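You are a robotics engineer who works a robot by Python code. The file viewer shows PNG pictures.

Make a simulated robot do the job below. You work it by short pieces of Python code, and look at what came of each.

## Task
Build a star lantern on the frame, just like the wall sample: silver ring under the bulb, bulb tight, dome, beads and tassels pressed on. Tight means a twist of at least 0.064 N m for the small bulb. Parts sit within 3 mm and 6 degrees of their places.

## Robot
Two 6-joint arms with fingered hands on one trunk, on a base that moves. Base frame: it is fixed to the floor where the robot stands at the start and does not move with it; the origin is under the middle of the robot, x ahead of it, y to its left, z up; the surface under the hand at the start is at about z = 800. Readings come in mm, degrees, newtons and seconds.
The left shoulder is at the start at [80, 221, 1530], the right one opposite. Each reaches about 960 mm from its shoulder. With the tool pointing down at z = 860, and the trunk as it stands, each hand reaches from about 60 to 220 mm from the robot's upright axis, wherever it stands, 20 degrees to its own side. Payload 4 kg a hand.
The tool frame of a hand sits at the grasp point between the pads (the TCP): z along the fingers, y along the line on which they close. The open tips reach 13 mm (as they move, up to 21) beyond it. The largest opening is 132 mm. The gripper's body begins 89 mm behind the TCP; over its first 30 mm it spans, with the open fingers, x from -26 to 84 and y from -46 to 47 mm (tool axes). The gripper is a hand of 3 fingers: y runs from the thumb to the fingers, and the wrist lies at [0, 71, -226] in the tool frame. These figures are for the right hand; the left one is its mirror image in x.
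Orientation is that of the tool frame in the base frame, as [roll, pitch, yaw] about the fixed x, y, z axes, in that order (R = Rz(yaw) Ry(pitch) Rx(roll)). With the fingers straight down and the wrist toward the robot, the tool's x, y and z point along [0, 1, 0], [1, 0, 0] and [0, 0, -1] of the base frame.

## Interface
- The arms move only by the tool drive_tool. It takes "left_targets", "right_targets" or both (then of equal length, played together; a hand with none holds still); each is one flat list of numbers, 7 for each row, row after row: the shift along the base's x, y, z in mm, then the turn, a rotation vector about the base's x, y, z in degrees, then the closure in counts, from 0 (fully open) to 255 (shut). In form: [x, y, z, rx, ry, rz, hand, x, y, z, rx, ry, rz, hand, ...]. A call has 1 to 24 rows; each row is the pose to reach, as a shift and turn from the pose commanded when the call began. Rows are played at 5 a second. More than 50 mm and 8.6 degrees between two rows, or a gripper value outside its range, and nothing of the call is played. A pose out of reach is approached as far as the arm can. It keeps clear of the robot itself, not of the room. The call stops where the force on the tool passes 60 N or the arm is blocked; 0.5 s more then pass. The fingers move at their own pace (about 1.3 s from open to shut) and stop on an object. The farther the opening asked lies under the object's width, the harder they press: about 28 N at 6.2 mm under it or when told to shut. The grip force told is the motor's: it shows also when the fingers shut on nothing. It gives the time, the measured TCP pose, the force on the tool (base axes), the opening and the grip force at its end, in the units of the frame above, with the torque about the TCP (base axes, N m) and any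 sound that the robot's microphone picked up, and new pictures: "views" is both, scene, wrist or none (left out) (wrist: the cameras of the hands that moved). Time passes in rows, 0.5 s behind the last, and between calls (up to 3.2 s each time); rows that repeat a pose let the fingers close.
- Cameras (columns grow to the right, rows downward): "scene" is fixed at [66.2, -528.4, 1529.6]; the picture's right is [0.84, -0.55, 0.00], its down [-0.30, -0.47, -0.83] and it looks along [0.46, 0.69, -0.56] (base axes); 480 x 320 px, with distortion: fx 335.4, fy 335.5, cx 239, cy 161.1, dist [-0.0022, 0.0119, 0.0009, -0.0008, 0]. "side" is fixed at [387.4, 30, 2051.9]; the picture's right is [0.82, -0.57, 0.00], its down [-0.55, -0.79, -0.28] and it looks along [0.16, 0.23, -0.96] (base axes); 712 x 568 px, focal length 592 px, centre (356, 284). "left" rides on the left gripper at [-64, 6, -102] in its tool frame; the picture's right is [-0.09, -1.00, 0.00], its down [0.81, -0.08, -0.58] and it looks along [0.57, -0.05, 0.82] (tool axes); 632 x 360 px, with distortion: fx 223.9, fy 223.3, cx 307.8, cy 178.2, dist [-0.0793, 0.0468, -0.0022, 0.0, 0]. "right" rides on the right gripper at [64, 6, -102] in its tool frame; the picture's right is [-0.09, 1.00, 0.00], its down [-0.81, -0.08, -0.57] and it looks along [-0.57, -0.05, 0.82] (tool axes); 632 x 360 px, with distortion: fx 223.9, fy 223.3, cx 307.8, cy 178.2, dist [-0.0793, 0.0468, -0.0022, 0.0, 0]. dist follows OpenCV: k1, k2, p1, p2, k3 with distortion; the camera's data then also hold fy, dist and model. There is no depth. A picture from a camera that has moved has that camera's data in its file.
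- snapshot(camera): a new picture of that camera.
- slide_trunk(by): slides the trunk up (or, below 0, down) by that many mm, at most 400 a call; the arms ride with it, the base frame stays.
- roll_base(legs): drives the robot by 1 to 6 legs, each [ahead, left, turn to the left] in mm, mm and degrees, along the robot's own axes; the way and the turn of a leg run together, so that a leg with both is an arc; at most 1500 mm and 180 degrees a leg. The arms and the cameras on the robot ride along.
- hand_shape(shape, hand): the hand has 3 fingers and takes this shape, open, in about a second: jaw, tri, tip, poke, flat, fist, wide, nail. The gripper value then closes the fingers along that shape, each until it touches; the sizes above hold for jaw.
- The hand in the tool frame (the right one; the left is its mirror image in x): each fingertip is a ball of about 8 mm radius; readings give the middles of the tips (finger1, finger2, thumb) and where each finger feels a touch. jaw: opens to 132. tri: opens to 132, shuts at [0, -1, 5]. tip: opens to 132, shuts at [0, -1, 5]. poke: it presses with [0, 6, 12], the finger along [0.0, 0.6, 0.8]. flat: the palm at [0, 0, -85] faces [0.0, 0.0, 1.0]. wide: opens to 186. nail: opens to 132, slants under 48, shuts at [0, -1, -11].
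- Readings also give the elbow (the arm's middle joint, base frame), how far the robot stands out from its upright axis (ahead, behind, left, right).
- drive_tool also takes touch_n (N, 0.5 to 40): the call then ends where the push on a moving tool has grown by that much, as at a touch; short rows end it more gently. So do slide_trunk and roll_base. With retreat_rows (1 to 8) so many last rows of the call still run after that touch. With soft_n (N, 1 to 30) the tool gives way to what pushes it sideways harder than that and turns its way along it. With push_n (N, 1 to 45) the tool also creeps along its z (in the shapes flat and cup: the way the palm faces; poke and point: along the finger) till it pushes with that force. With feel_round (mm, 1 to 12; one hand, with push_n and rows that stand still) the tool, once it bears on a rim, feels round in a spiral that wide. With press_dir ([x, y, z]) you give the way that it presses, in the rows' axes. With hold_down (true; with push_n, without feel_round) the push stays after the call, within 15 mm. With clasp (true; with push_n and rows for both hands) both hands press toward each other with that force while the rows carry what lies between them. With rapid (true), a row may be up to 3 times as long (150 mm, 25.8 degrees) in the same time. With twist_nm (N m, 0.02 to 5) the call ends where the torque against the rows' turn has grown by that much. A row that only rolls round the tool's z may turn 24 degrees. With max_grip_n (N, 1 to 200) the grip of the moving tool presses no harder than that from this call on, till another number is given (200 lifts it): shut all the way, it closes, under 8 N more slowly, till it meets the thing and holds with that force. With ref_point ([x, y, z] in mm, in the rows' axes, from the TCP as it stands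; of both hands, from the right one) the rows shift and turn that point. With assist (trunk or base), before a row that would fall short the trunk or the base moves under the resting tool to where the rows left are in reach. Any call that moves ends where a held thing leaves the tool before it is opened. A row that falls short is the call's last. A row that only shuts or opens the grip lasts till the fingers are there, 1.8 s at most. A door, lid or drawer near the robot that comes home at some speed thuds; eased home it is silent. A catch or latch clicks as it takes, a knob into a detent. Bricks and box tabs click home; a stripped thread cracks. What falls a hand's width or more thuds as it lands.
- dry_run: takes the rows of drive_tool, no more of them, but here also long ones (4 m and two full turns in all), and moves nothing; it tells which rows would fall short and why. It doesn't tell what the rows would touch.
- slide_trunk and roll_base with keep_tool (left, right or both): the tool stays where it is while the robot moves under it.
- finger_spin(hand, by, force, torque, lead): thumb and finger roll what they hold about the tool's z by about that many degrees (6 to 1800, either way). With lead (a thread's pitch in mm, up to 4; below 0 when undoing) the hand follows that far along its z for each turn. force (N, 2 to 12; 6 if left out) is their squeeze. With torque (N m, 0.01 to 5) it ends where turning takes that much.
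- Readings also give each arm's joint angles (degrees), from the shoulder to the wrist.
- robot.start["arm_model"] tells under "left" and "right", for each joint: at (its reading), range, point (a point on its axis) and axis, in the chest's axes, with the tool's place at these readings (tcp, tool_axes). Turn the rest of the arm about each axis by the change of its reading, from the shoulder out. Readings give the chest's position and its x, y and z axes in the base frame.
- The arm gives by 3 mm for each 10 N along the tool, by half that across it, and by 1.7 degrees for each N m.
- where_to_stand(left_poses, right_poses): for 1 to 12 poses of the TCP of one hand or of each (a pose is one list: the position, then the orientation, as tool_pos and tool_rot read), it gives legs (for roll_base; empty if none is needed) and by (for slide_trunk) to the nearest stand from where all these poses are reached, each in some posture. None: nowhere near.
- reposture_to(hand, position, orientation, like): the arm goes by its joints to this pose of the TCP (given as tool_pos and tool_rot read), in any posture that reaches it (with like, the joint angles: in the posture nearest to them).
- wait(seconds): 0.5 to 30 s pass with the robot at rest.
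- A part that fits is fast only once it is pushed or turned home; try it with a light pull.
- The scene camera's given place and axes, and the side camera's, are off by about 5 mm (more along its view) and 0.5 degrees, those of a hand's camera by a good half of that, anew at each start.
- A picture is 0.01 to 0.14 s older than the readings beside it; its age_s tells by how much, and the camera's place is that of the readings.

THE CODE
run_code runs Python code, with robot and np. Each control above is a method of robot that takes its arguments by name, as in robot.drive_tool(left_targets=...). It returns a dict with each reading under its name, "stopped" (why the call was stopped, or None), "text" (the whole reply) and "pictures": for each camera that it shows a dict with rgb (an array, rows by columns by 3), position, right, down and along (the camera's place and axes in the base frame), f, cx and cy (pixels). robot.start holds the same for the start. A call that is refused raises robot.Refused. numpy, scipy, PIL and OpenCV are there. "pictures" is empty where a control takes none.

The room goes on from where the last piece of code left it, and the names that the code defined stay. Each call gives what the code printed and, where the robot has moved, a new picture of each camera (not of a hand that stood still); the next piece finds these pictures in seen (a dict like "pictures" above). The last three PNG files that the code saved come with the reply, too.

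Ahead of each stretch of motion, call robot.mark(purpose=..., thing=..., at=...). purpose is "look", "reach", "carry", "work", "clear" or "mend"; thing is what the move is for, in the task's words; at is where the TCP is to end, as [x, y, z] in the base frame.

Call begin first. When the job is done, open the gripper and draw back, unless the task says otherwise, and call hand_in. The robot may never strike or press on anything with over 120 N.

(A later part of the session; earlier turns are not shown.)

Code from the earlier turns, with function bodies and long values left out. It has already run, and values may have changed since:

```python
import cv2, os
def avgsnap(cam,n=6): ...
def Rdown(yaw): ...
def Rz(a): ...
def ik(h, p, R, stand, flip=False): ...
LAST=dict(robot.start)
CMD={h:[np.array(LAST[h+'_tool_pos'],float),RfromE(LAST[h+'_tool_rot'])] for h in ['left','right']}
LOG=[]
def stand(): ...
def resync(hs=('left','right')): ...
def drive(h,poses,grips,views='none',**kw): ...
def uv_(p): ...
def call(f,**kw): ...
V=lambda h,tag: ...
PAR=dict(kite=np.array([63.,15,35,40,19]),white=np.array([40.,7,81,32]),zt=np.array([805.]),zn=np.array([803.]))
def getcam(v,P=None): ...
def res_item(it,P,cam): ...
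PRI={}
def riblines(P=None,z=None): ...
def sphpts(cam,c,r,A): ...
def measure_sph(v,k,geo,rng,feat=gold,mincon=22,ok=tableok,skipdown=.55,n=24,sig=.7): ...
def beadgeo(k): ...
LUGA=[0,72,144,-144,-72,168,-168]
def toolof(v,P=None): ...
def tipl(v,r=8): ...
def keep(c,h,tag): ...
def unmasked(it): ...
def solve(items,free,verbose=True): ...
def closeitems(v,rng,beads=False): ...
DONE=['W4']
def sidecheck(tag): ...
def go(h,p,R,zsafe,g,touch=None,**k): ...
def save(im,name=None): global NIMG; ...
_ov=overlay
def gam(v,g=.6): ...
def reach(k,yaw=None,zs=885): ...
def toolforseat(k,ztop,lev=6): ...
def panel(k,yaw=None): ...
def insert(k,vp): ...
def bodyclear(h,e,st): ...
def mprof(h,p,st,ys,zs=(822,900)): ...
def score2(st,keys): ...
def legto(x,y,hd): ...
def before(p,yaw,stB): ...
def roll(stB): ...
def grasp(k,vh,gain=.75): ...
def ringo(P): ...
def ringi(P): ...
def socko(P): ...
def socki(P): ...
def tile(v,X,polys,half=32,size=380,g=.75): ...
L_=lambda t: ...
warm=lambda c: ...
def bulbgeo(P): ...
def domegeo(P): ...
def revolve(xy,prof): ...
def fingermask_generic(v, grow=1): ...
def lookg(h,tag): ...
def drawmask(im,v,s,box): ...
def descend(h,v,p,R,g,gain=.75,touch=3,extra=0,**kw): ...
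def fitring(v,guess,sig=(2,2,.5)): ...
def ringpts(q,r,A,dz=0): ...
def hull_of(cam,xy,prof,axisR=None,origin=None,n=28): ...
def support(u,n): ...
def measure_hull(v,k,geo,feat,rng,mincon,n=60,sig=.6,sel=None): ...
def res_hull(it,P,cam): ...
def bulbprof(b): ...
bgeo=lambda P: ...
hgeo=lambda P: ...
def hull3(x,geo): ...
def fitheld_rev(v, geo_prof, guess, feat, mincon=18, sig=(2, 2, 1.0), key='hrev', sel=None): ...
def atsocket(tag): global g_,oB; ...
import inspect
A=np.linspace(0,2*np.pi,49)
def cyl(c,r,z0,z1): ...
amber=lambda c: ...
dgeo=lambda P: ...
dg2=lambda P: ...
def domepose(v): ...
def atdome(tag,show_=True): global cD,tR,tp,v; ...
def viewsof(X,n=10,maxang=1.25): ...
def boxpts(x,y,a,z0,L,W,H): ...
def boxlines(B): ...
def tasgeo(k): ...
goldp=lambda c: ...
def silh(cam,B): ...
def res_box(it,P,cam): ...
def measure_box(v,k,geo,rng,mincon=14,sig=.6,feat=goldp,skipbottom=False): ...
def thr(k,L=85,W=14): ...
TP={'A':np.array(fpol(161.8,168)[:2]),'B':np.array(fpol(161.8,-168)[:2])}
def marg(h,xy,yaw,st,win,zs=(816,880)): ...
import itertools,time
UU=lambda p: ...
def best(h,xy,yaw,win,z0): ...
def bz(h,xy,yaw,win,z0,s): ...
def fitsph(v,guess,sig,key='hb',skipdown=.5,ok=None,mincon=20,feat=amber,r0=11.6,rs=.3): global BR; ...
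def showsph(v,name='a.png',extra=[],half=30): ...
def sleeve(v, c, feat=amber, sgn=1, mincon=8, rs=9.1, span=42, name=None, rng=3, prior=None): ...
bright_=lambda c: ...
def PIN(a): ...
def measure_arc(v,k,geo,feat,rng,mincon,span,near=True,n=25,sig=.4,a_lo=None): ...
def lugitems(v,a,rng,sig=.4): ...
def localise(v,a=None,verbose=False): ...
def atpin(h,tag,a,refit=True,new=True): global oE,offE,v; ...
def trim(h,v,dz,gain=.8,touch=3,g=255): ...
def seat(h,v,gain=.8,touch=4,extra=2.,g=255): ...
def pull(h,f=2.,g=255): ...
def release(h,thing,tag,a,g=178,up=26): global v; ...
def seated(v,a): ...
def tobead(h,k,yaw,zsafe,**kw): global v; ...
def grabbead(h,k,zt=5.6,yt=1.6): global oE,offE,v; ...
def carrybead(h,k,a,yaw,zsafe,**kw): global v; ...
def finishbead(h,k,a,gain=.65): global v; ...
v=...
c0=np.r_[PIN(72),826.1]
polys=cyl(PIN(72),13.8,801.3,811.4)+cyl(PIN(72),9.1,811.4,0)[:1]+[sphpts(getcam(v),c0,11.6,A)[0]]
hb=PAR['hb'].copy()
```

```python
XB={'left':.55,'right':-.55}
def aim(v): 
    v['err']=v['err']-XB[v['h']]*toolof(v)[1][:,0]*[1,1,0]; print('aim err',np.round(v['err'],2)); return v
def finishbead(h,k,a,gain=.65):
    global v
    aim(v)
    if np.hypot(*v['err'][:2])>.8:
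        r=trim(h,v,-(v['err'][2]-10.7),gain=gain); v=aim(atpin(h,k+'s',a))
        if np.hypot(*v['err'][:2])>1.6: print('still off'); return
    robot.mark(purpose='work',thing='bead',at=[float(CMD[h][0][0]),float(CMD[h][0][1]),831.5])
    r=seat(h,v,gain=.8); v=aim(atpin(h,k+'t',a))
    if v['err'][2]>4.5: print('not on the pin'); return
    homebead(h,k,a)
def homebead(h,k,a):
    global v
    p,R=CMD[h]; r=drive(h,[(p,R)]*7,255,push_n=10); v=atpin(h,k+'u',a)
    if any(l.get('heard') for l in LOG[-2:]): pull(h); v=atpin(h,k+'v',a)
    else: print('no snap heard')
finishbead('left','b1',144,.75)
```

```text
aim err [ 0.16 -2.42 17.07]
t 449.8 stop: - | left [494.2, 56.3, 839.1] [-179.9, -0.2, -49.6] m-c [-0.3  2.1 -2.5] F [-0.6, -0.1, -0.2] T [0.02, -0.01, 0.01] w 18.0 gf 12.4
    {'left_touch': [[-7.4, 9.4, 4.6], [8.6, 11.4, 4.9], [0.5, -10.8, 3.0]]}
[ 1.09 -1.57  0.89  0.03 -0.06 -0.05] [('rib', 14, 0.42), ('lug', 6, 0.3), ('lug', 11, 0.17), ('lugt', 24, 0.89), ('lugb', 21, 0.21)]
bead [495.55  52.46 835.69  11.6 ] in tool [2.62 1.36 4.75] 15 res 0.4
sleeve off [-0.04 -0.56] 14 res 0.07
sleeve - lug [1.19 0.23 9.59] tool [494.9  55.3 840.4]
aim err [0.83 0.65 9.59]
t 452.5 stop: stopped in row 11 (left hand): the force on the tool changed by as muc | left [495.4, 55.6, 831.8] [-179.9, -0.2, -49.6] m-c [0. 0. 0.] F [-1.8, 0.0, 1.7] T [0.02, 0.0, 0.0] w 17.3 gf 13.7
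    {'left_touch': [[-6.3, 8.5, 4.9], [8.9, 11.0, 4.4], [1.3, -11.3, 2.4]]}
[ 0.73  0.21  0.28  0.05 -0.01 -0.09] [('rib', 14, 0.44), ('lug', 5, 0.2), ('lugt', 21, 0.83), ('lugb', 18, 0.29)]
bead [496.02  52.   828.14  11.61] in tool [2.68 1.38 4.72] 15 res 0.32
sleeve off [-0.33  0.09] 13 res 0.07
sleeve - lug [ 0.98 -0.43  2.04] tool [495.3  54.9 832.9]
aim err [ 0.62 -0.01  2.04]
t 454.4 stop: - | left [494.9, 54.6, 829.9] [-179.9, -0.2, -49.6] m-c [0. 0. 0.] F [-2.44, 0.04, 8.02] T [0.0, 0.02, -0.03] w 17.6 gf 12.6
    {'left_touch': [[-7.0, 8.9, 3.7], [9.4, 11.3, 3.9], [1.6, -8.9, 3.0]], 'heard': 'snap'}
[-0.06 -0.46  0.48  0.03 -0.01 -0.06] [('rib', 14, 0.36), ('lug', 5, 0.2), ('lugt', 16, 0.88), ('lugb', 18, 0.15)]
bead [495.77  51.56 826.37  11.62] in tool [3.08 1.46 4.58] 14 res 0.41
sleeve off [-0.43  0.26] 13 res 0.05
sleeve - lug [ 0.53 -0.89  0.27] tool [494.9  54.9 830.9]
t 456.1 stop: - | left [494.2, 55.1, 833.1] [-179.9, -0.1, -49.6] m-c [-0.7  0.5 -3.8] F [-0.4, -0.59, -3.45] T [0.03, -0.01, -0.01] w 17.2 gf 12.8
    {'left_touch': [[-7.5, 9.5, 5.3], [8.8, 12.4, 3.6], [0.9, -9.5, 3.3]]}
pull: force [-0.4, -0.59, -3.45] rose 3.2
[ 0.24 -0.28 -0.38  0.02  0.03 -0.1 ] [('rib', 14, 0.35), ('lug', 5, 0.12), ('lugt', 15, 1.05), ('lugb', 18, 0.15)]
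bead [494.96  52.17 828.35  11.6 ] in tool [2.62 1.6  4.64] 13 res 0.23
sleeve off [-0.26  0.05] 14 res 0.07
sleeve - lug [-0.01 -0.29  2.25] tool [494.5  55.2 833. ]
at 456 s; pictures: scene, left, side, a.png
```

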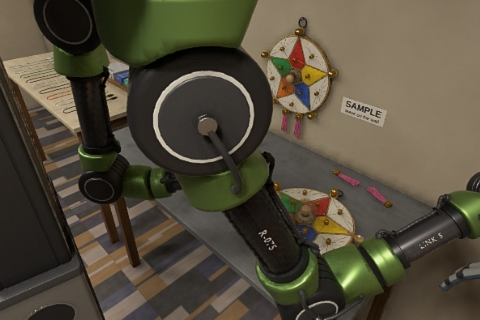

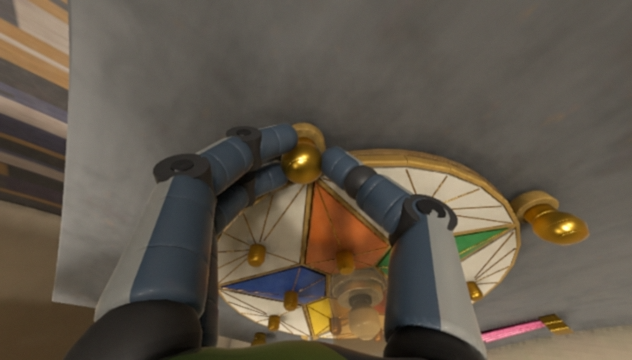

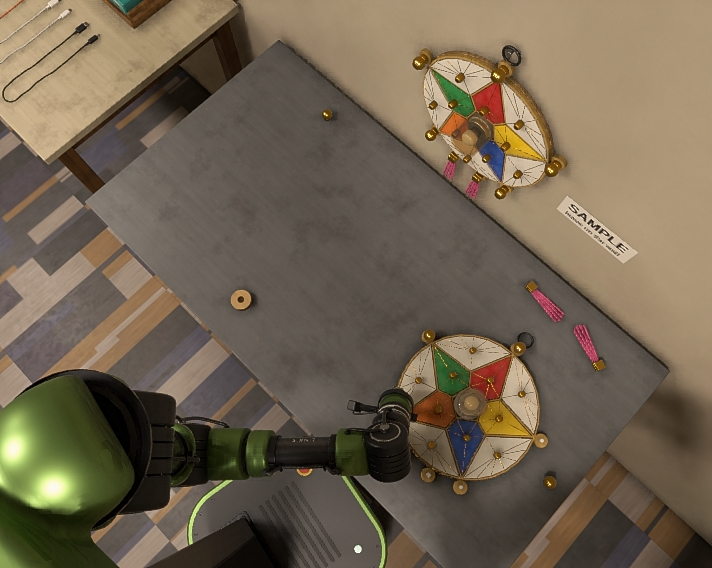

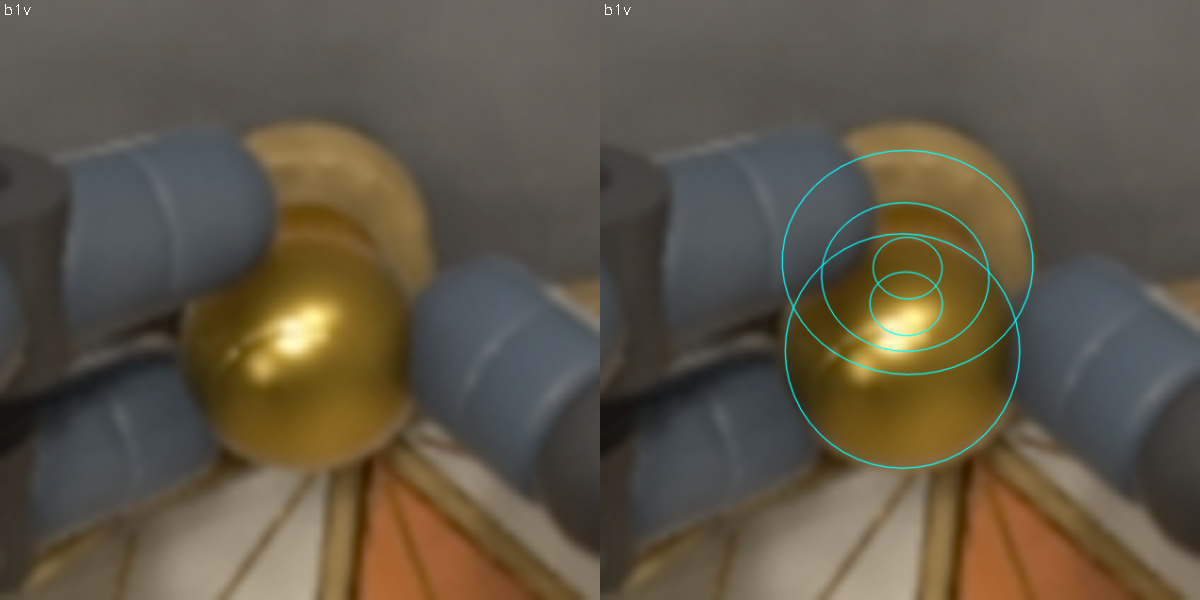

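```python
t0=time.time()
S5=[(x,y,hd) for x in range(200,341,20) for y in range(20,221,20) for hd in (-20,-15,-10,-5,0,5,10,15,20) if UU([x,y])<=325]
ZS=(1280,1320,1360,1400,1440,1480,1520,1550,1575)
def bz(h,xy,yaw,win,z0,s): return np.array([marg(h,xy,yaw,(*s,z),win,(z0,)) for z in ZS])
out=[]
for s in S5:
    b=bz('left',PAR['t2'],-102.5,'own',816,s)
    if b.max()<8: continue
    d=bz('left',TP['B'],11.08,'own',826,s)
    if d.max()<5: continue
    a=bz('right',PAR['t1'],-85.5,'other',816,s); c=bz('right',TP['A'],191.08,'other',826,s)
    e=np.max([bz('left',PAR['b2'],y,'own',821,s) for y in (-10,10)],0)
    out.append((min(np.minimum(b,e).max(),np.minimum(np.minimum(a,c),d).max()),min(b.max(),d.max(),np.minimum(a,c).max()),s,b,e,d,a,c))
for key in (0,1):
    out.sort(key=lambda o:-o[key])
    for o in out[:5]: print(round(o[0],1),round(o[1],1),o[2],'\n   t2',np.round(o[3]).astype(int),'b2',np.round(o[4]).astype(int),'B',np.round(o[5]).astype(int),'\n   t1',np.round(o[6]).astype(int),'A',np.round(o[7]).astype(int))
    print()
print(time.time()-t0)
```

```text
11.1 11.1 (300, 120, 0) 
   t2 [  27   21   11  -22  -43  -65  -88 -106 -122] b2 [ 30  33  36  39  40  34  26  17 -13] B [-39 -33 -26 -20 -13  -5   4  13 -17] 
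   t1 [ 10  12  13  15  18  21  22  11 -22] A [-27 -21 -15  -9  -3   2   8  12  16]
10.4 10.4 (280, 160, -5) 
   t2 [  18    7  -24  -42  -62  -84 -106 -124 -140] b2 [30 35 38 41 44 38 30 23 13] B [-36 -30 -24 -17 -10  -1  10 -22 -39] 
   t1 [  6   7   8  10  12  15  13 -22 -39] A [-16 -11  -5   0   6  11  16  20  23]
9.4 10.3 (300, 140, 5) 
   t2 [  12  -17  -33  -51  -70  -92 -114 -132 -147] b2 [ 31  36  39  43  40  34  26  17 -13] B [-36 -30 -24 -17 -10  -1  10 -21 -39] 
   t1 [ 8  9 11 12 14 17 21 22 12] A [-25 -19 -13  -7  -1   4   9  14  17]
9.4 9.4 (300, 80, 10) 
   t2 [  23   16  -14  -32  -52  -74  -97 -115 -131] b2 [ 32  35  38  36  30  22 -10 -30 -47] B [-39 -33 -27 -21 -14  -6   2  10  10] 
   t1 [14 16 17 20 22 26 28 20  9] A [-35 -28 -21 -15  -9  -3   3   7  11]
9.4 9.4 (300, 60, 15) 
   t2 [  20   12  -19  -37  -57  -79 -102 -120 -135] b2 [ 33  36  36  30  23  10 -30 -50 -67] B [-39 -33 -27 -21 -14  -7   1   9  14] 
   t1 [15 17 19 22 24 28 31 23 15] A [-38 -31 -24 -17 -11  -5   1   5   9]

8.8 12.5 (300, 100, 10) 
   t2 [  17    6  -25  -43  -63  -84 -107 -125 -141] b2 [ 33  36  39  39  33  25  13 -21 -39] B [-38 -32 -26 -19 -12  -5   4  13 -19] 
   t1 [12 13 15 17 19 22 27 23 14] A [-33 -26 -19 -13  -7  -1   4   9  12]
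11.1 11.1 (300, 120, 0) 
   t2 [  27   21   11  -22  -43  -65  -88 -106 -122] b2 [ 30  33  36  39  40  34  26  17 -13] B [-39 -33 -26 -20 -13  -5   4  13 -17] 
   t1 [ 10  12  13  15  18  21  22  11 -22] A [-27 -21 -15  -9  -3   2   8  12  16]
4.8 10.7 (300, 140, -5) 
   t2 [  28   23   15  -18  -38  -60  -84 -102 -118] b2 [29 32 35 38 42 38 31 24 15] B [-38 -32 -26 -19 -12  -4   5  11 -22] 
   t1 [  8  10  11  13  15  18  18 -13 -31] A [-22 -16 -10  -5   1   6  11  15  19]
6.8 10.6 (300, 80, 15) 
   t2 [  15  -13  -30  -48  -67  -89 -111 -129 -145] b2 [ 34  37  39  33  26  16 -21 -41 -58] B [-38 -32 -26 -19 -13  -5   3  12 -13] 
   t1 [13 15 17 19 21 25 29 26 18] A [-36 -29 -22 -16 -10  -4   2   7  11]
10.4 10.4 (280, 160, -5) 
   t2 [  18    7  -24  -42  -62  -84 -106 -124 -140] b2 [30 35 38 41 44 38 30 23 13] B [-36 -30 -24 -17 -10  -1  10 -22 -39] 
   t1 [  6   7   8  10  12  15  13 -22 -39] A [-16 -11  -5   0   6  11  16  20  23]

2.8621208667755127
at 456 s; pictures: none, as the robot has not moved
```

```python
def mg2(h,xy,yaw,st,z):
    q,mg,e=ik(h,[xy[0],xy[1],z],Rdown(yaw),st)
    if q is None: return mg,0
    rel=(yaw-q[0]*(1 if h=='left' else -1)-st[2]+90)%360   # 0..360 between the two ends of the wrist's roll
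    return min(mg,(q[2]-12)*.7,bodyclear(h,e,st)/2),rel
t0=time.time()
S6=[(x,y,hd) for x in range(60,361,30) for y in range(-330,341,35) for hd in (-40,-30,-20,-10,0,10,20,30,40) if UU([x,y])<=300]
ZS=(1290,1350,1410,1470,1520,1570)
T={}
for h in ('left','right'):
    for nm,xy,yaw,z in (('t1',PAR['t1'],-85.5,816),('t2',PAR['t2'],-102.5,816),('t2f',PAR['t2'],77.5,816),('t1f',PAR['t1'],94.5,816),('A191',TP['A'],191.08,826),('B11',TP['B'],11.08,826),('A11',TP['A'],11.08,826),('B191',TP['B'],191.08,826)):
        T[h,nm]=np.array([[mg2(h,xy,yaw,(*s,zz),z) for zz in ZS] for s in S6])
print(time.time()-t0)
def top(M,n=4,lab=''):
    for f in np.argsort(-M.ravel())[:n]:
        i,j=np.unravel_index(f,M.shape); print('  ',lab,round(M[i,j],1),S6[i],ZS[j])
def m_(h,nm,lo=0,hi=360): a=T[h,nm]; return np.where((a[...,1]>=lo)&(a[...,1]<=hi),a[...,0],-50)
print('left B11 + right t1 + right A191'); top(np.minimum(m_('left','B11'),np.minimum(m_('right','t1',200),m_('right','A191',150))))
print('right t1 + A191'); top(np.minimum(m_('right','t1',200),m_('right','A191',150)))
print('left t1 + A191 (B end)'); top(np.minimum(m_('left','t1',0,100),m_('left','A191',0,100)))
print('left B11'); top(m_('left','B11'),6)
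print('right B11'); top(m_('right','B11'))
print('left t2'); top(m_('left','t2',0,100))
print('right t2'); top(m_('right','t2',0,100))
print('right t2f + B191/A191'); top(np.minimum(m_('right','t2f'),np.maximum(m_('right','B191',150),m_('right','A191',150))))
print('left t2 + right t1'); top(np.minimum(m_('left','t2',0,100),m_('right','t1',200)))
print('left B11 + right A191'); top(np.minimum(m_('left','B11'),m_('right','A191',150)))
sc0=robot.start['pictures']['scene']; sc=avgsnap('scene',3); sd=sidecheck('x')
save(np.hstack([cv2.resize(gam(dict(sc0),.55)['rgb'],None,fx=2,fy=2),cv2.resize(gam(sc,.55)['rgb'],None,fx=2,fy=2)]),'a.png')
```

```text
23.660692930221558
left B11 + right t1 + right A191
    9.8 (270, 125, 10) 1520
    8.4 (180, 125, 10) 1470
    8.2 (240, 90, 20) 1520
    8.2 (240, -15, 40) 1570
right t1 + A191
    17.8 (210, 90, 40) 1570
    17.5 (240, 125, 30) 1570
    16.9 (240, 90, 40) 1570
    16.8 (240, 160, 20) 1570
left t1 + A191 (B end)
    21.1 (270, 90, -40) 1570
    20.4 (270, 55, -40) 1570
    20.3 (300, 20, -30) 1570
    18.5 (270, 125, -40) 1570
left B11
    30.5 (180, -330, 40) 1570
    30.0 (90, -330, 20) 1570
    29.8 (60, -330, -10) 1570
    29.7 (60, -330, 10) 1570
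    29.6 (120, -330, 30) 1570
    29.5 (90, -330, -10) 1570
right B11
    49.1 (270, -155, 10) 1570
    49.0 (300, -50, -20) 1570
    49.0 (60, -295, 30) 1470
    49.0 (270, -85, -10) 1520
left t2
    33.0 (270, 125, -40) 1470
    31.7 (270, 160, -40) 1410
    30.5 (270, 125, -30) 1410
    30.4 (240, 160, -40) 1410
right t2
    28.6 (240, 335, 40) 1470
    25.1 (240, 300, 40) 1520
    25.0 (210, 335, 40) 1470
    23.4 (240, 300, 40) 1470
right t2f + B191/A191
    10.7 (270, 125, 40) 1520
    10.1 (270, 90, 40) 1520
    9.5 (300, -15, 40) 1570
    9.0 (210, 20, 40) 1470
left t2 + right t1
    24.1 (300, 20, 0) 1410
    21.8 (300, 20, -10) 1410
    21.1 (240, 55, -10) 1350
    20.8 (270, 55, -10) 1350
left B11 + right A191
    19.4 (90, -120, 10) 1570
    17.8 (120, -190, 20) 1570
    17.6 (90, -85, 10) 1570
    17.5 (90, -155, 20) 1570
at 456 s; pictures: a.png
```

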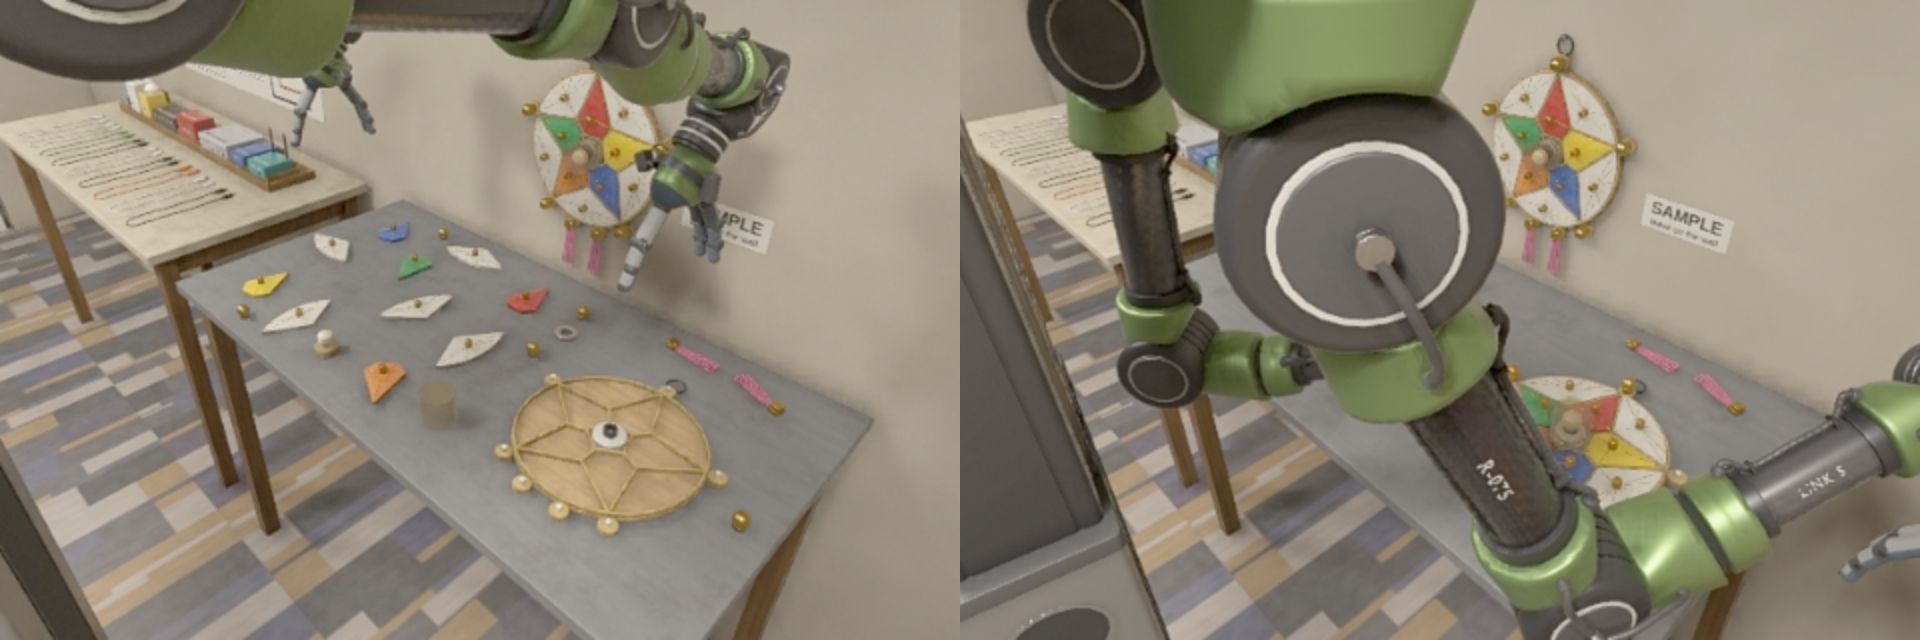

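```python
s0=dict(robot.start['pictures']['side']); s0['h']='side'; s0['tag']='s0'
sc0=dict(robot.start['pictures']['scene']); sc0['h']='scene'; sc0['tag']='sc0'
camS=getcam(sd); camC=getcam(sc0)
def ray(cam,u):
    x=cv2.undistortPoints(np.array([[u]],float),cam.K,np.array(getattr(cam,'d',getattr(cam,'dist',np.zeros(5))),float))[0,0]; d=cam.R.T@np.r_[x,1]; return d/np.linalg.norm(d)
def onZ(cam,u,z): d=ray(cam,u); return cam.p+d*(z-cam.p[2])/d[2]
for z in (200,250,300,350,400): print(z,np.round(onZ(camS,(304,467),z)-onZ(camS,(266,477),z),1),np.round(onZ(camS,(266,477),z)))
save(np.hstack([cv2.resize(s0['rgb'][400:568,120:420],None,fx=3,fy=3,interpolation=cv2.INTER_CUBIC),cv2.resize(sd['rgb'][400:568,120:420],None,fx=3,fy=3,interpolation=cv2.INTER_CUBIC)]),'a.png')
for nm,u in (('FL foot',(134,266)),('FL foot b',(139,263))): p_=onZ(camC,u,0); print(nm,np.round(p_),np.round(uv_(p_)))
for nm,u in (('FL corner',(87,204)),('BL',(279,41)),('BR',(668,371))): p_=onZ(camS,u,801); print(nm,np.round(p_),np.round(uv_(p_)))
# column's front right edge
d0=ray(camC,(32,272))[:2]; d1=ray(camC,(52,188))[:2]; t=np.linalg.solve(np.c_[d1,-d0],np.array([106.9,-45.7])); print('column edge',camC.p[:2]+t[1]*d0)
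```

```text
200 [108.5 -40.8   0. ] [144. 138. 200.]
250 [105.6 -39.7   0. ] [150. 135. 250.]
300 [102.6 -38.6   0. ] [157. 132. 300.]
350 [ 99.7 -37.5   0. ] [164. 129. 350.]
400 [ 96.8 -36.4   0. ] [170. 126. 400.]
FL foot [248. 805.   0.] [[384. 750.   0.]]
FL foot b [278. 810.   0.] [[415. 749.   0.]]
FL corner [206. 841. 801.] [[348. 792. 801.]]
BL [808. 963. 801.] [[963. 808. 801.]]
BR [1036. -203.  801.] [[ 985. -380.  801.]]
column edge [-64.91955629 178.94658333]
at 456 s; pictures: a.png
```

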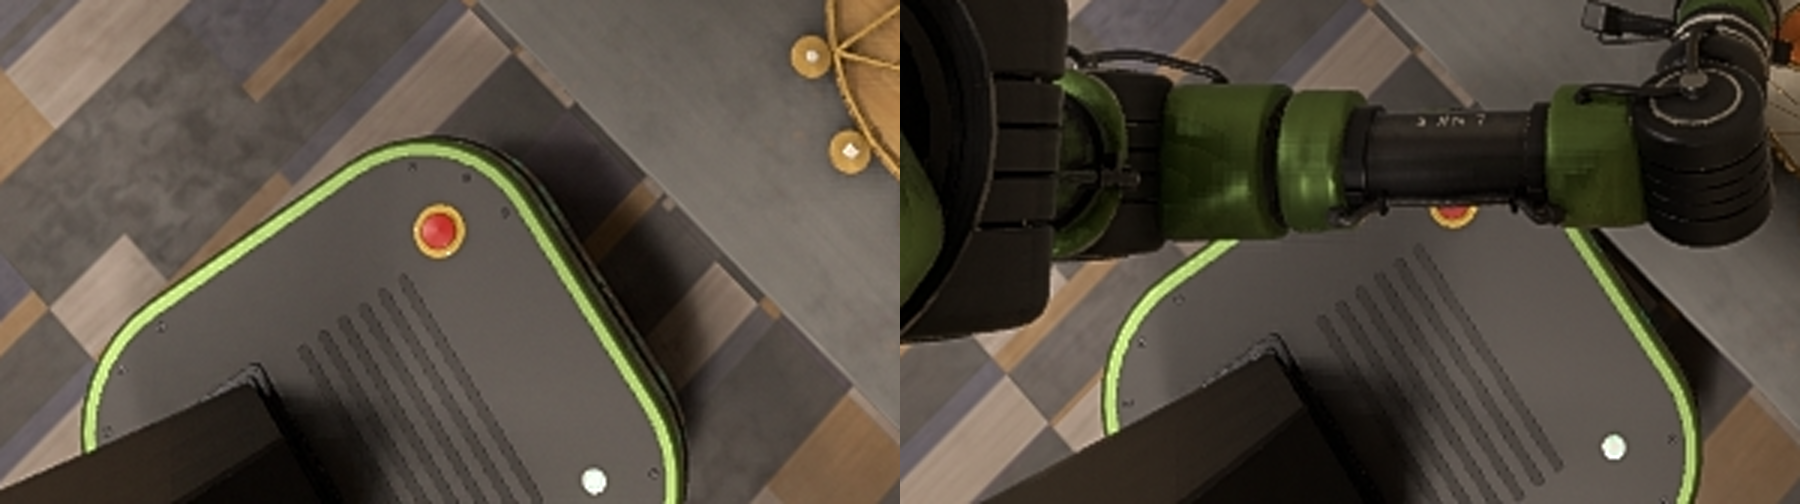

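```python
rayK=ray
def ray(c,uv):
    if isinstance(c,dict): cam=getcam(c); return np.array([rayK(cam,u) for u in np.atleast_2d(uv)])
    return rayK(c,uv)
for u in ((590,260),(680,400),(270,210),(125,312),(440,135),(500,150),(385,140),(83,420),(687,480),(255,365)):
    print(u,np.round(onZ(camS,(120+u[0]/3,400+u[1]/3),190)))
```

```text
(590, 260) [252.  29. 190.]
(680, 400) [ 252. -128.  190.]
(270, 210) [ 15. 251. 190.]
(125, 312) [-151.  250.  190.]
(440, 135) [193. 215. 190.]
(500, 150) [235. 168. 190.]
(385, 140) [145. 243. 190.]
(83, 420) [-233.  187.  190.]
(687, 480) [ 217. -191.  190.]
(255, 365) [-71. 135. 190.]
at 456 s; pictures: none, as the robot has not moved
```

```python
LEG=(Rz(10)@[402,-343,0])[:2]
def legclear(s):
    l=np.abs((Rz(-s[2])@np.r_[LEG-np.array(s[:2]),0])[:2]); d=np.maximum(l-(254-115),0); return np.hypot(*d)-115-30
def mm(h,xy,yaw,st,z,lo=0,hi=360):
    m,rel=mg2(h,xy,yaw,st,z); return m if lo<=rel<=hi else -50
out=[]
for s in [(x,y,hd) for x in range(220,361,15) for y in range(20,161,15) for hd in (-15,-10,-5,0,5,10,15)]:
    if UU(s)>345 or legclear(s)<65: continue
    for z in (1350,1380,1410):
        st=(*s,z); m=[mm('left',PAR['t2'],-102.5,st,816,0,100),mm('left',PAR['t2'],-102.5,st,900,0,100)]
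        if min(m)<10: continue
        m+=[mm('right',PAR['t1'],-85.5,st,816,200),mm('right',PAR['t1'],-85.5,st,900,200),max(mm('left',PAR['b2'],y,st,821,0,150) for y in (-10,10)),max(mm('left',PIN(-144),y,st,831,0,150) for y in (-120,-105,-90))]
        out.append((min(m),st,np.round(m),round(legclear(s))))
out.sort(key=lambda o:-o[0])
for o in out[:5]+[o for o in out if o[1][3]==1410][:4]: print(o)
out=[]
for s in [(x,y,hd) for x in range(30,181,15) for y in range(-200,1,20) for hd in (0,5,10,15,20,25)]:
    if legclear(s)<65: continue
    for z in (1540,1575):
        st=(*s,z); m=[mm('left',TP['B'],11.08,st,826),mm('left',TP['B'],11.08,st,860),mm('right',TP['A'],191.08,st,826,150),mm('right',TP['A'],191.08,st,860,150)]
        out.append((min(m),st,np.round(m),round(legclear(s))))
out.sort(key=lambda o:-o[0]); print()
for o in out[:8]: print(o)
print(legclear(stand()))
ya=np.arange(-200,-89,10); st=stand()
print(ya); print([round(mm('right',PAR['b5'],y,st,821,150)) for y in ya]); print([round(mm('right',PIN(-72),y,st,831,150)) for y in ya])
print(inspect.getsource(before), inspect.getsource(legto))
```

```text
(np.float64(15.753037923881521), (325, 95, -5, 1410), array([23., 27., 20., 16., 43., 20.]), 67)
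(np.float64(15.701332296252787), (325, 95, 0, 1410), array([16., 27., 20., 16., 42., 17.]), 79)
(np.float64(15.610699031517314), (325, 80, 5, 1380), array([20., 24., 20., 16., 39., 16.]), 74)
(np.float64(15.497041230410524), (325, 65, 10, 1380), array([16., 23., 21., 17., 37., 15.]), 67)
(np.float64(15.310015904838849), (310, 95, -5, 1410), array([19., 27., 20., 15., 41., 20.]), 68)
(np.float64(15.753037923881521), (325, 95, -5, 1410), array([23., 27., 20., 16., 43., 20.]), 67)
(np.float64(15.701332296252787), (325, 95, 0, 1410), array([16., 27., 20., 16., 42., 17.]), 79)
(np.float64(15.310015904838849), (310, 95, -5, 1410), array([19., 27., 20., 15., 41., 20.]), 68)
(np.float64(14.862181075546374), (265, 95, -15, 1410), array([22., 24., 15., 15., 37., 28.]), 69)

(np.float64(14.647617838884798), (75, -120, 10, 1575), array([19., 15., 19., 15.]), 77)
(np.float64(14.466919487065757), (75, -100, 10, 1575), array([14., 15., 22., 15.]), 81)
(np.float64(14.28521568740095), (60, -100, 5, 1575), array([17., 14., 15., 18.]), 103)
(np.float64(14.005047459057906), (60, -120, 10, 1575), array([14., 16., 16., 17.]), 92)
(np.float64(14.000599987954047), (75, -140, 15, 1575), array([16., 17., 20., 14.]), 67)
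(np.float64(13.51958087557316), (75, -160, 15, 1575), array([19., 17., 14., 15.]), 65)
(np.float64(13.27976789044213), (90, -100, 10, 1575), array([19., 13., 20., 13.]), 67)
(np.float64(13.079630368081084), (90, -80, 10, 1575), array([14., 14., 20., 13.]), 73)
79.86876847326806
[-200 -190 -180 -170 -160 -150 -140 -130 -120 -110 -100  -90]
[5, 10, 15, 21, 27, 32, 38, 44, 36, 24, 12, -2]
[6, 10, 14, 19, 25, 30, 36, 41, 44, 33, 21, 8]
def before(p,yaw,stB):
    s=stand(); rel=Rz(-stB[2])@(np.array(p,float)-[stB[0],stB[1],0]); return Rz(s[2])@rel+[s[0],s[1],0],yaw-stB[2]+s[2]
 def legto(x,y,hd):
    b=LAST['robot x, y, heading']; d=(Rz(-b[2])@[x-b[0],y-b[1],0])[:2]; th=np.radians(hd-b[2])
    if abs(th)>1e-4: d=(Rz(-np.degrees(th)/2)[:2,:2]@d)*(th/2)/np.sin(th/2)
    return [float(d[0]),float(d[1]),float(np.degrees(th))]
at 456 s; pictures: none, as the robot has not moved
```

```python
SP=(310,95,-5,1410); SQ=(70,-110,8,1570)
v=release('left','bead','b1r',144); seated(v,144)
pb,yb=before(np.r_[PAR['b2'],885],15,SP); print(pb,yb)
robot.mark(purpose='reach',thing='bead',at=[float(PAR['b2'][0]),float(PAR['b2'][1]),821.5])
r=go('left',pb,Rdown(yb),885,160,rad=20)
print(PAR['cam_right'],PAR['cam_left']); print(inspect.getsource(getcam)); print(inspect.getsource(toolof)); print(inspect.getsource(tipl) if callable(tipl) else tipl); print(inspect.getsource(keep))
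```

```text
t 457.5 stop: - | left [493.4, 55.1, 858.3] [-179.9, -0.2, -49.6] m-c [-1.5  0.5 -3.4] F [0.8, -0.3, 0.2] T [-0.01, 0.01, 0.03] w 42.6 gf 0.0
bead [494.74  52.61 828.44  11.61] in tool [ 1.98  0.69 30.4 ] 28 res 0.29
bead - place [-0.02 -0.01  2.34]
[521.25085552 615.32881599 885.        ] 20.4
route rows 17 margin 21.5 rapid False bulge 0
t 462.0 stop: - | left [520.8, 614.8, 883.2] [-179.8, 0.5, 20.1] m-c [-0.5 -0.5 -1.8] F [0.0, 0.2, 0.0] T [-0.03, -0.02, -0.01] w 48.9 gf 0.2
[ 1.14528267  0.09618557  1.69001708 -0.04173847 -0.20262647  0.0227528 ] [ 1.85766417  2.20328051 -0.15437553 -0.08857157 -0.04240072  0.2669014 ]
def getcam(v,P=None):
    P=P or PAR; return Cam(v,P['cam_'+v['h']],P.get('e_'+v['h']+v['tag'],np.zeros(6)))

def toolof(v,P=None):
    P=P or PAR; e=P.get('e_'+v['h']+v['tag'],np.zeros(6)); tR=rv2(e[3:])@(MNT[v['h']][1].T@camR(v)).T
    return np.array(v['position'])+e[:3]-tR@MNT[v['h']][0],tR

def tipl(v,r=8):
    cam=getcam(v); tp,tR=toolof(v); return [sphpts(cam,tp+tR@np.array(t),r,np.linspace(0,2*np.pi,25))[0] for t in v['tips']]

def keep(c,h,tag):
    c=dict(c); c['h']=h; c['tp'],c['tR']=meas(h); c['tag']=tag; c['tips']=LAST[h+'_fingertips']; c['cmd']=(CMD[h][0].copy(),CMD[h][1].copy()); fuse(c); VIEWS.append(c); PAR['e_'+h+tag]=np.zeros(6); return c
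at 462 s; pictures: scene, left, side, b.png
```

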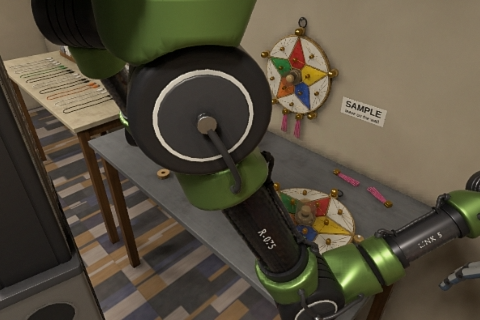

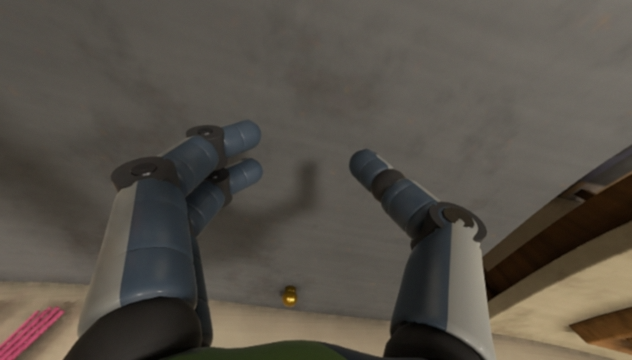

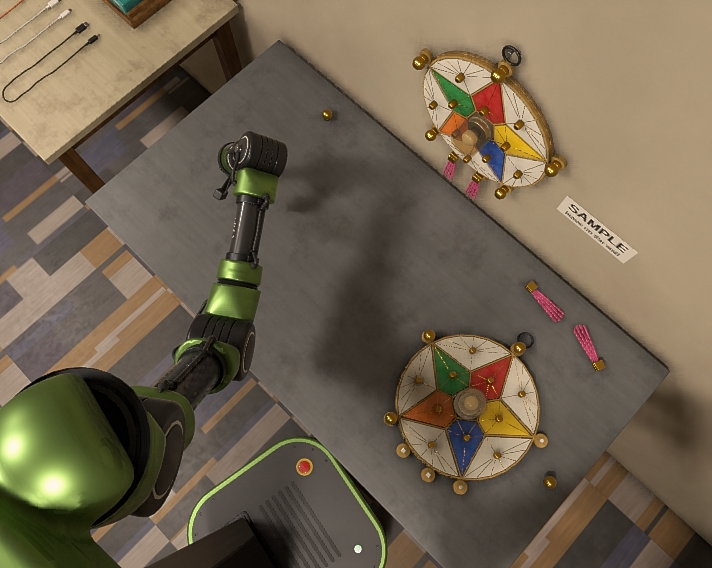

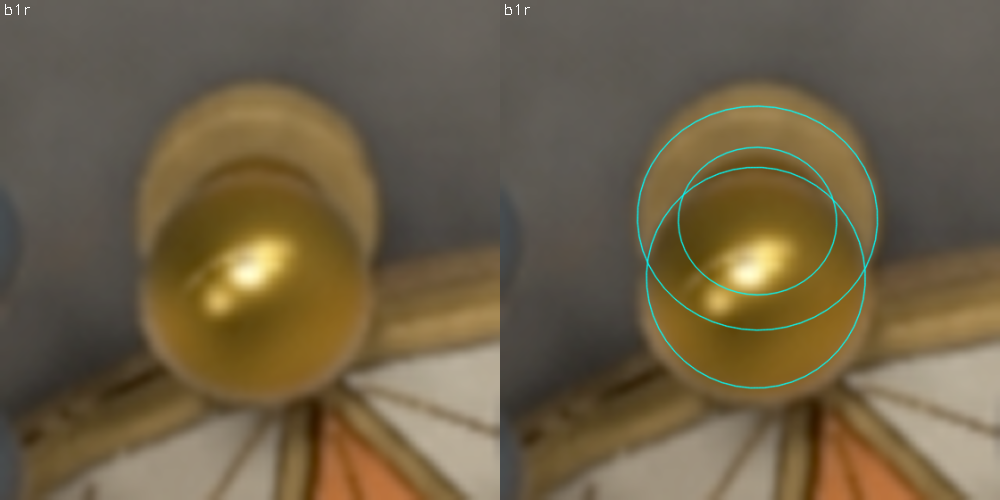

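```python
robot.mark(purpose='reach',thing='bead',at=[float(PAR['b5'][0]),float(PAR['b5'][1]),821.5])
r=call('hand_shape',shape='tip',hand='right'); resync(['right'])
R=Rdown(-125); r=go('right',np.r_[PAR['b5'],856]-R@[0,1.6,0],R,900,[60,110,150],rad=30)
v=lookg('right','b5h')
def lugsall(): return [l for a in LUGA for l in cyl(PIN(a),13.8,811.4,0)[:1]]
save(_ov(gam(v,.75),None,lugsall()+tipl(v)+[sphpts(getcam(v),np.r_[PAR['b5'],816],11.6,A)[0]]+riblines(PAR) if False else lugsall()+tipl(v)+[sphpts(getcam(v),np.r_[PAR['b5'],816],11.6,A)[0]],3),'a.png')
```

```text
route rows 11 margin 15.2 rapid False bulge 0
t 465.9 stop: - | right [683.6, -226.0, 857.5] [179.7, 0.2, -125.1] m-c [0.5 3.7 1.5] F [-1.1, -0.4, 0.2] T [0.01, 0.0, -0.03] w 53.4 gf 0.0
at 466 s; pictures: scene, right, side, a.png
```

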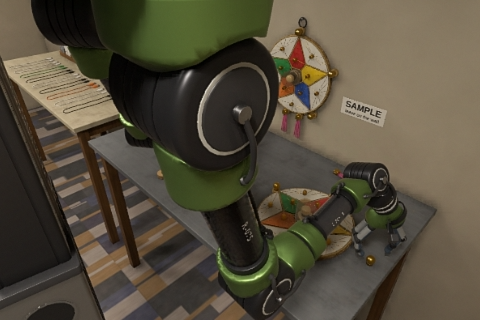

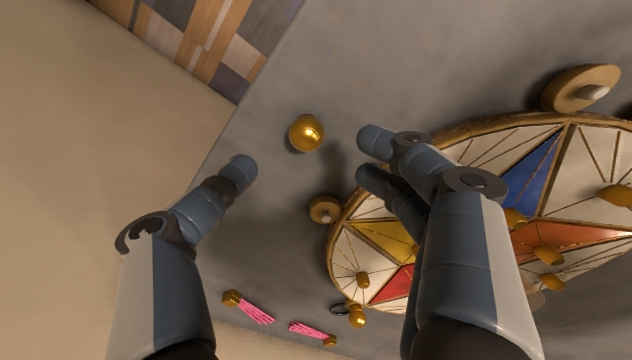

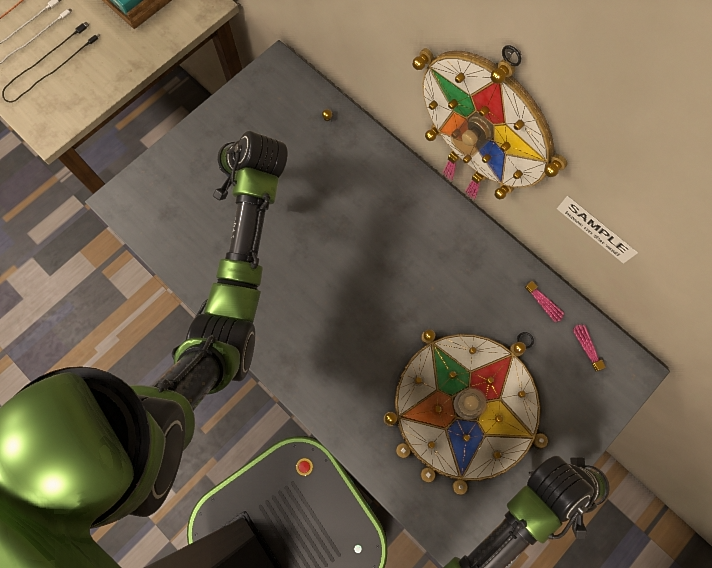

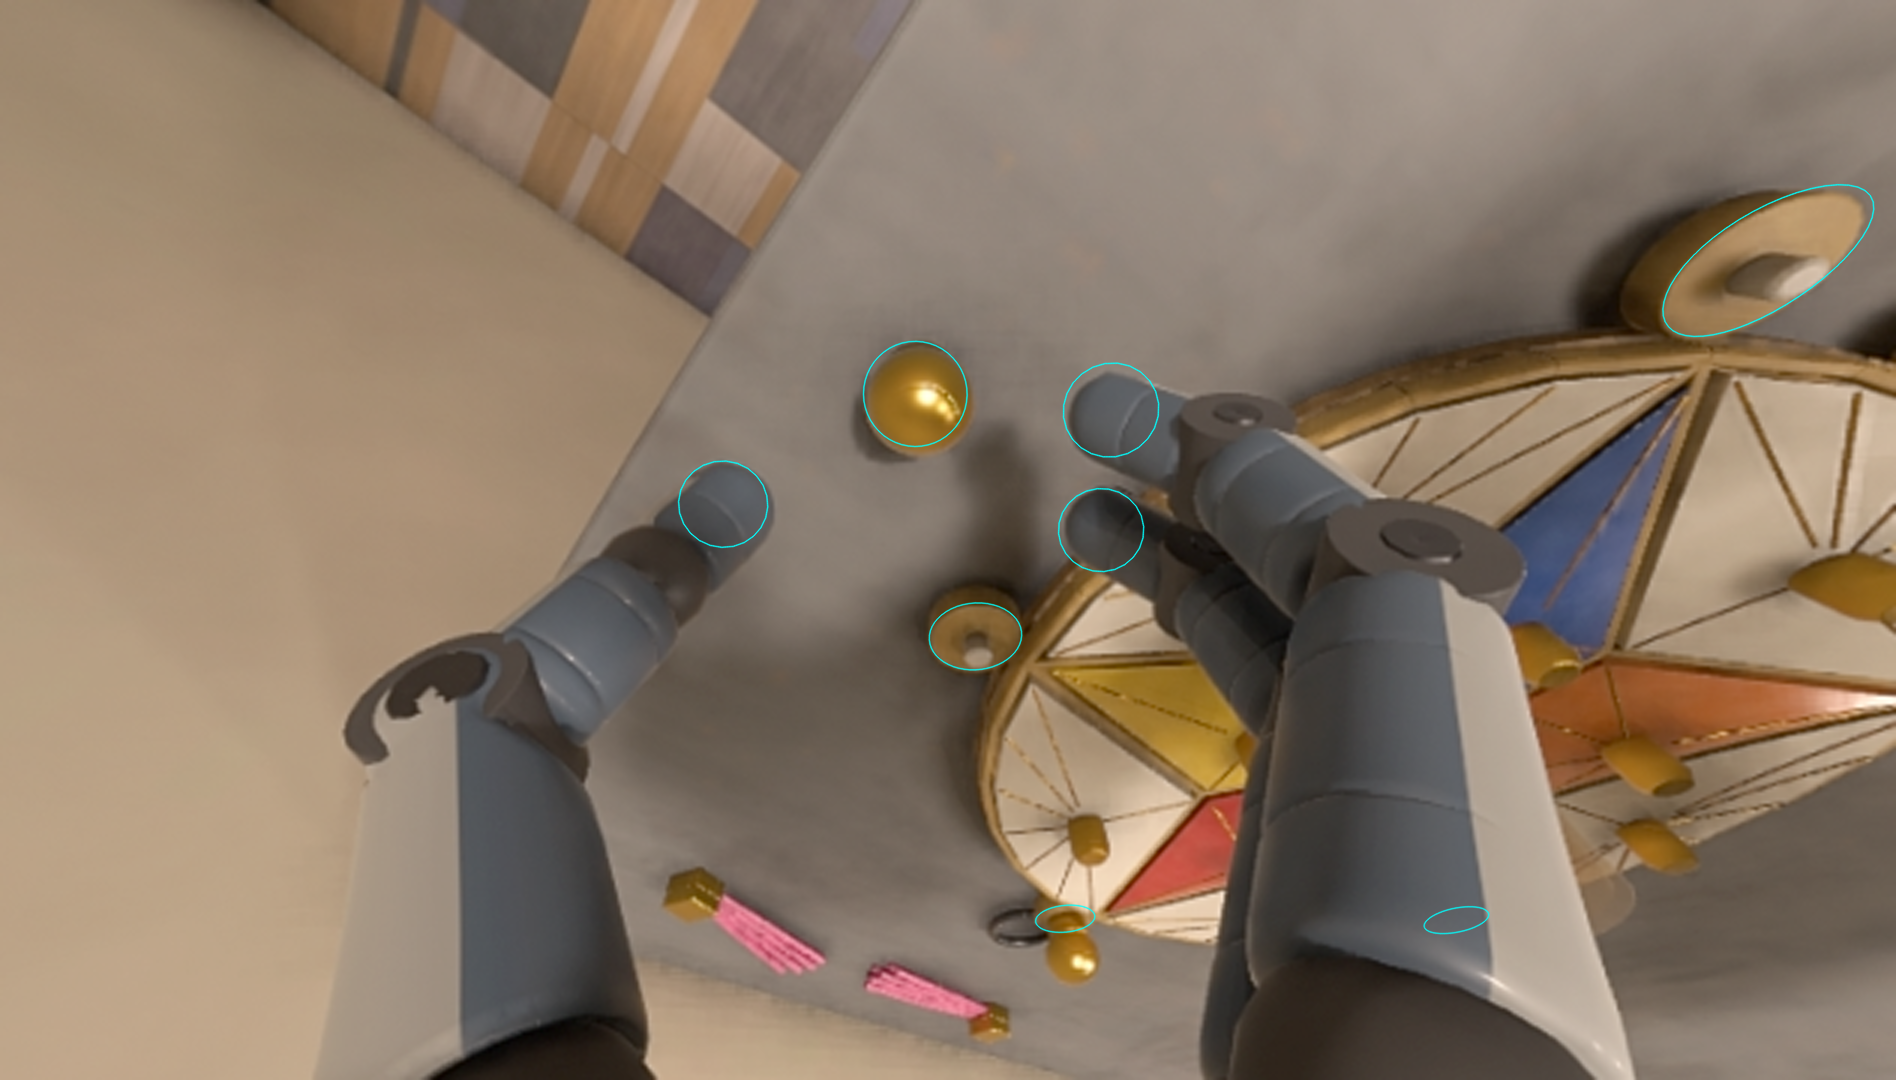

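```python
blu=lambda c:c[...,2]-c[...,0]
def tipgeo(v,i):
    t=np.array(v['tips'][i],float); t[0]=12*np.sign(t[0])*(i<2); t[2]=4.8 if i<2 else 3.6
    if i<2: t[1]=np.mean([v['tips'][0][1],v['tips'][1][1]])
    def g(P):
        tp,tR=toolof(v,P); o=P['tipo']; m=1 if v['h']=='left' else -1
        return tp+tR@(t+[m*o[0],o[1]*np.sign(t[1]),o[2]]),o[3]
    return g
def tipitems(v,rng):
    out=[]
    for i in range(3):
        m=measure_sph(v,'tip',tipgeo(v,i),rng,feat=blu,mincon=8,ok=None,skipdown=9,n=40,sig=1.2)
        if not m: continue
        cam=getcam(v); tp,tR=toolof(v); c,r_=tipgeo(v,i)(PAR); N=sphpts(cam,c,r_,m['A'])[1]@tR; s=np.sign(v['tips'][i][1])
        ax=np.array([0,s*.8,-.6]); ok=N@ax<-.1
        if ok.sum()>=5: n=len(ok); out.append({k:(x[ok] if isinstance(x,np.ndarray) and len(x)==n else x) for k,x in m.items()})
    return out
PAR['tipo']=np.array([0,0,0,7.8]); PRI['tipo']=(PAR['tipo'].copy(),np.array([2,2,2,1.]))
LV=[V('left',t) for t in ('b4h','b4d','b3h','b3d','b1h','b1d','domeh','domed','bulbh','bulbd')]
for rng in (3,2): solve([i for w in LV for i in tipitems(w,rng)],['tipo'],rng==2)
def worlditems(v,rng):
    it=[i for i in closeitems(v,rng) if i['k']!='disc']
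    for a in (-72,-144): it+=lugitems(v,a,rng,.7)
    it.append(unmasked(measure_sph(v,'b5',beadgeo('b5'),rng,feat=amber,mincon=20,ok=None,skipdown=.45,n=30,sig=1.2)) if 'b5' not in DONE else None)
    it+=[measure_box(v,k,tasgeo(k),rng,sig=1.5) for k in ('t1','t2') if k not in DONE]
    return [i for i in it if i]
PAR['bead']=np.array([816.,11.6]); cr0=PAR['cam_right'].copy()
for rng in (4,3,2,2):
    it=tipitems(v,rng)+worlditems(v,rng); solve(it,['cam_right','e_rightb5h'],rng==2)
print([(i['k'],len(i['uv']),round(float(np.std(res_item(i,PAR,getcam(v)))),2)) for i in it])
tl=[sphpts(getcam(v),*tipgeo(v,i)(PAR),A)[0] for i in range(3)]
save(_ov(gam(v,.75),None,lugsall()+tl+[sphpts(getcam(v),np.r_[PAR['b5'],816],11.6,A)[0]],4,(160,40,632,360),np.concatenate([i['uv'] for i in it])),'a.png')
```

```text
tipo [2.87 1.24 5.38 7.91] +- [0.21 0.18 0.36 0.12]
rms 0.68 n 436
cam_right [-0.07 -0.9   1.98  0.05 -0.31 -0.02] +- [0.4  0.39 0.5  0.16 0.16 0.1 ]
e_rightb5h [-0.58 -0.21  0.4   0.03  0.04  0.01] +- [0.34 0.34 0.48 0.09 0.09 0.09]
rms 0.43 n 274
cam_right [-0.11 -0.94  1.99  0.07 -0.33 -0.03] +- [0.4  0.38 0.5  0.15 0.16 0.1 ]
e_rightb5h [-0.57 -0.23  0.37  0.03  0.04  0.01] +- [0.34 0.33 0.48 0.09 0.09 0.09]
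rms 0.44 n 275
[('tip', 19, 0.32), ('tip', 18, 0.3), ('tip', 18, 0.48), ('rib', 33, 0.35), ('lug', 5, 0.23), ('lug', 8, 0.38), ('lug', 7, 0.1), ('lugt', 41, 0.49), ('lugb', 25, 0.11), ('lugt', 38, 0.55), ('lugb', 18, 0.15), ('b5', 20, 0.76), ('t2', 13, 0.14)]
at 466 s; pictures: a.png
```

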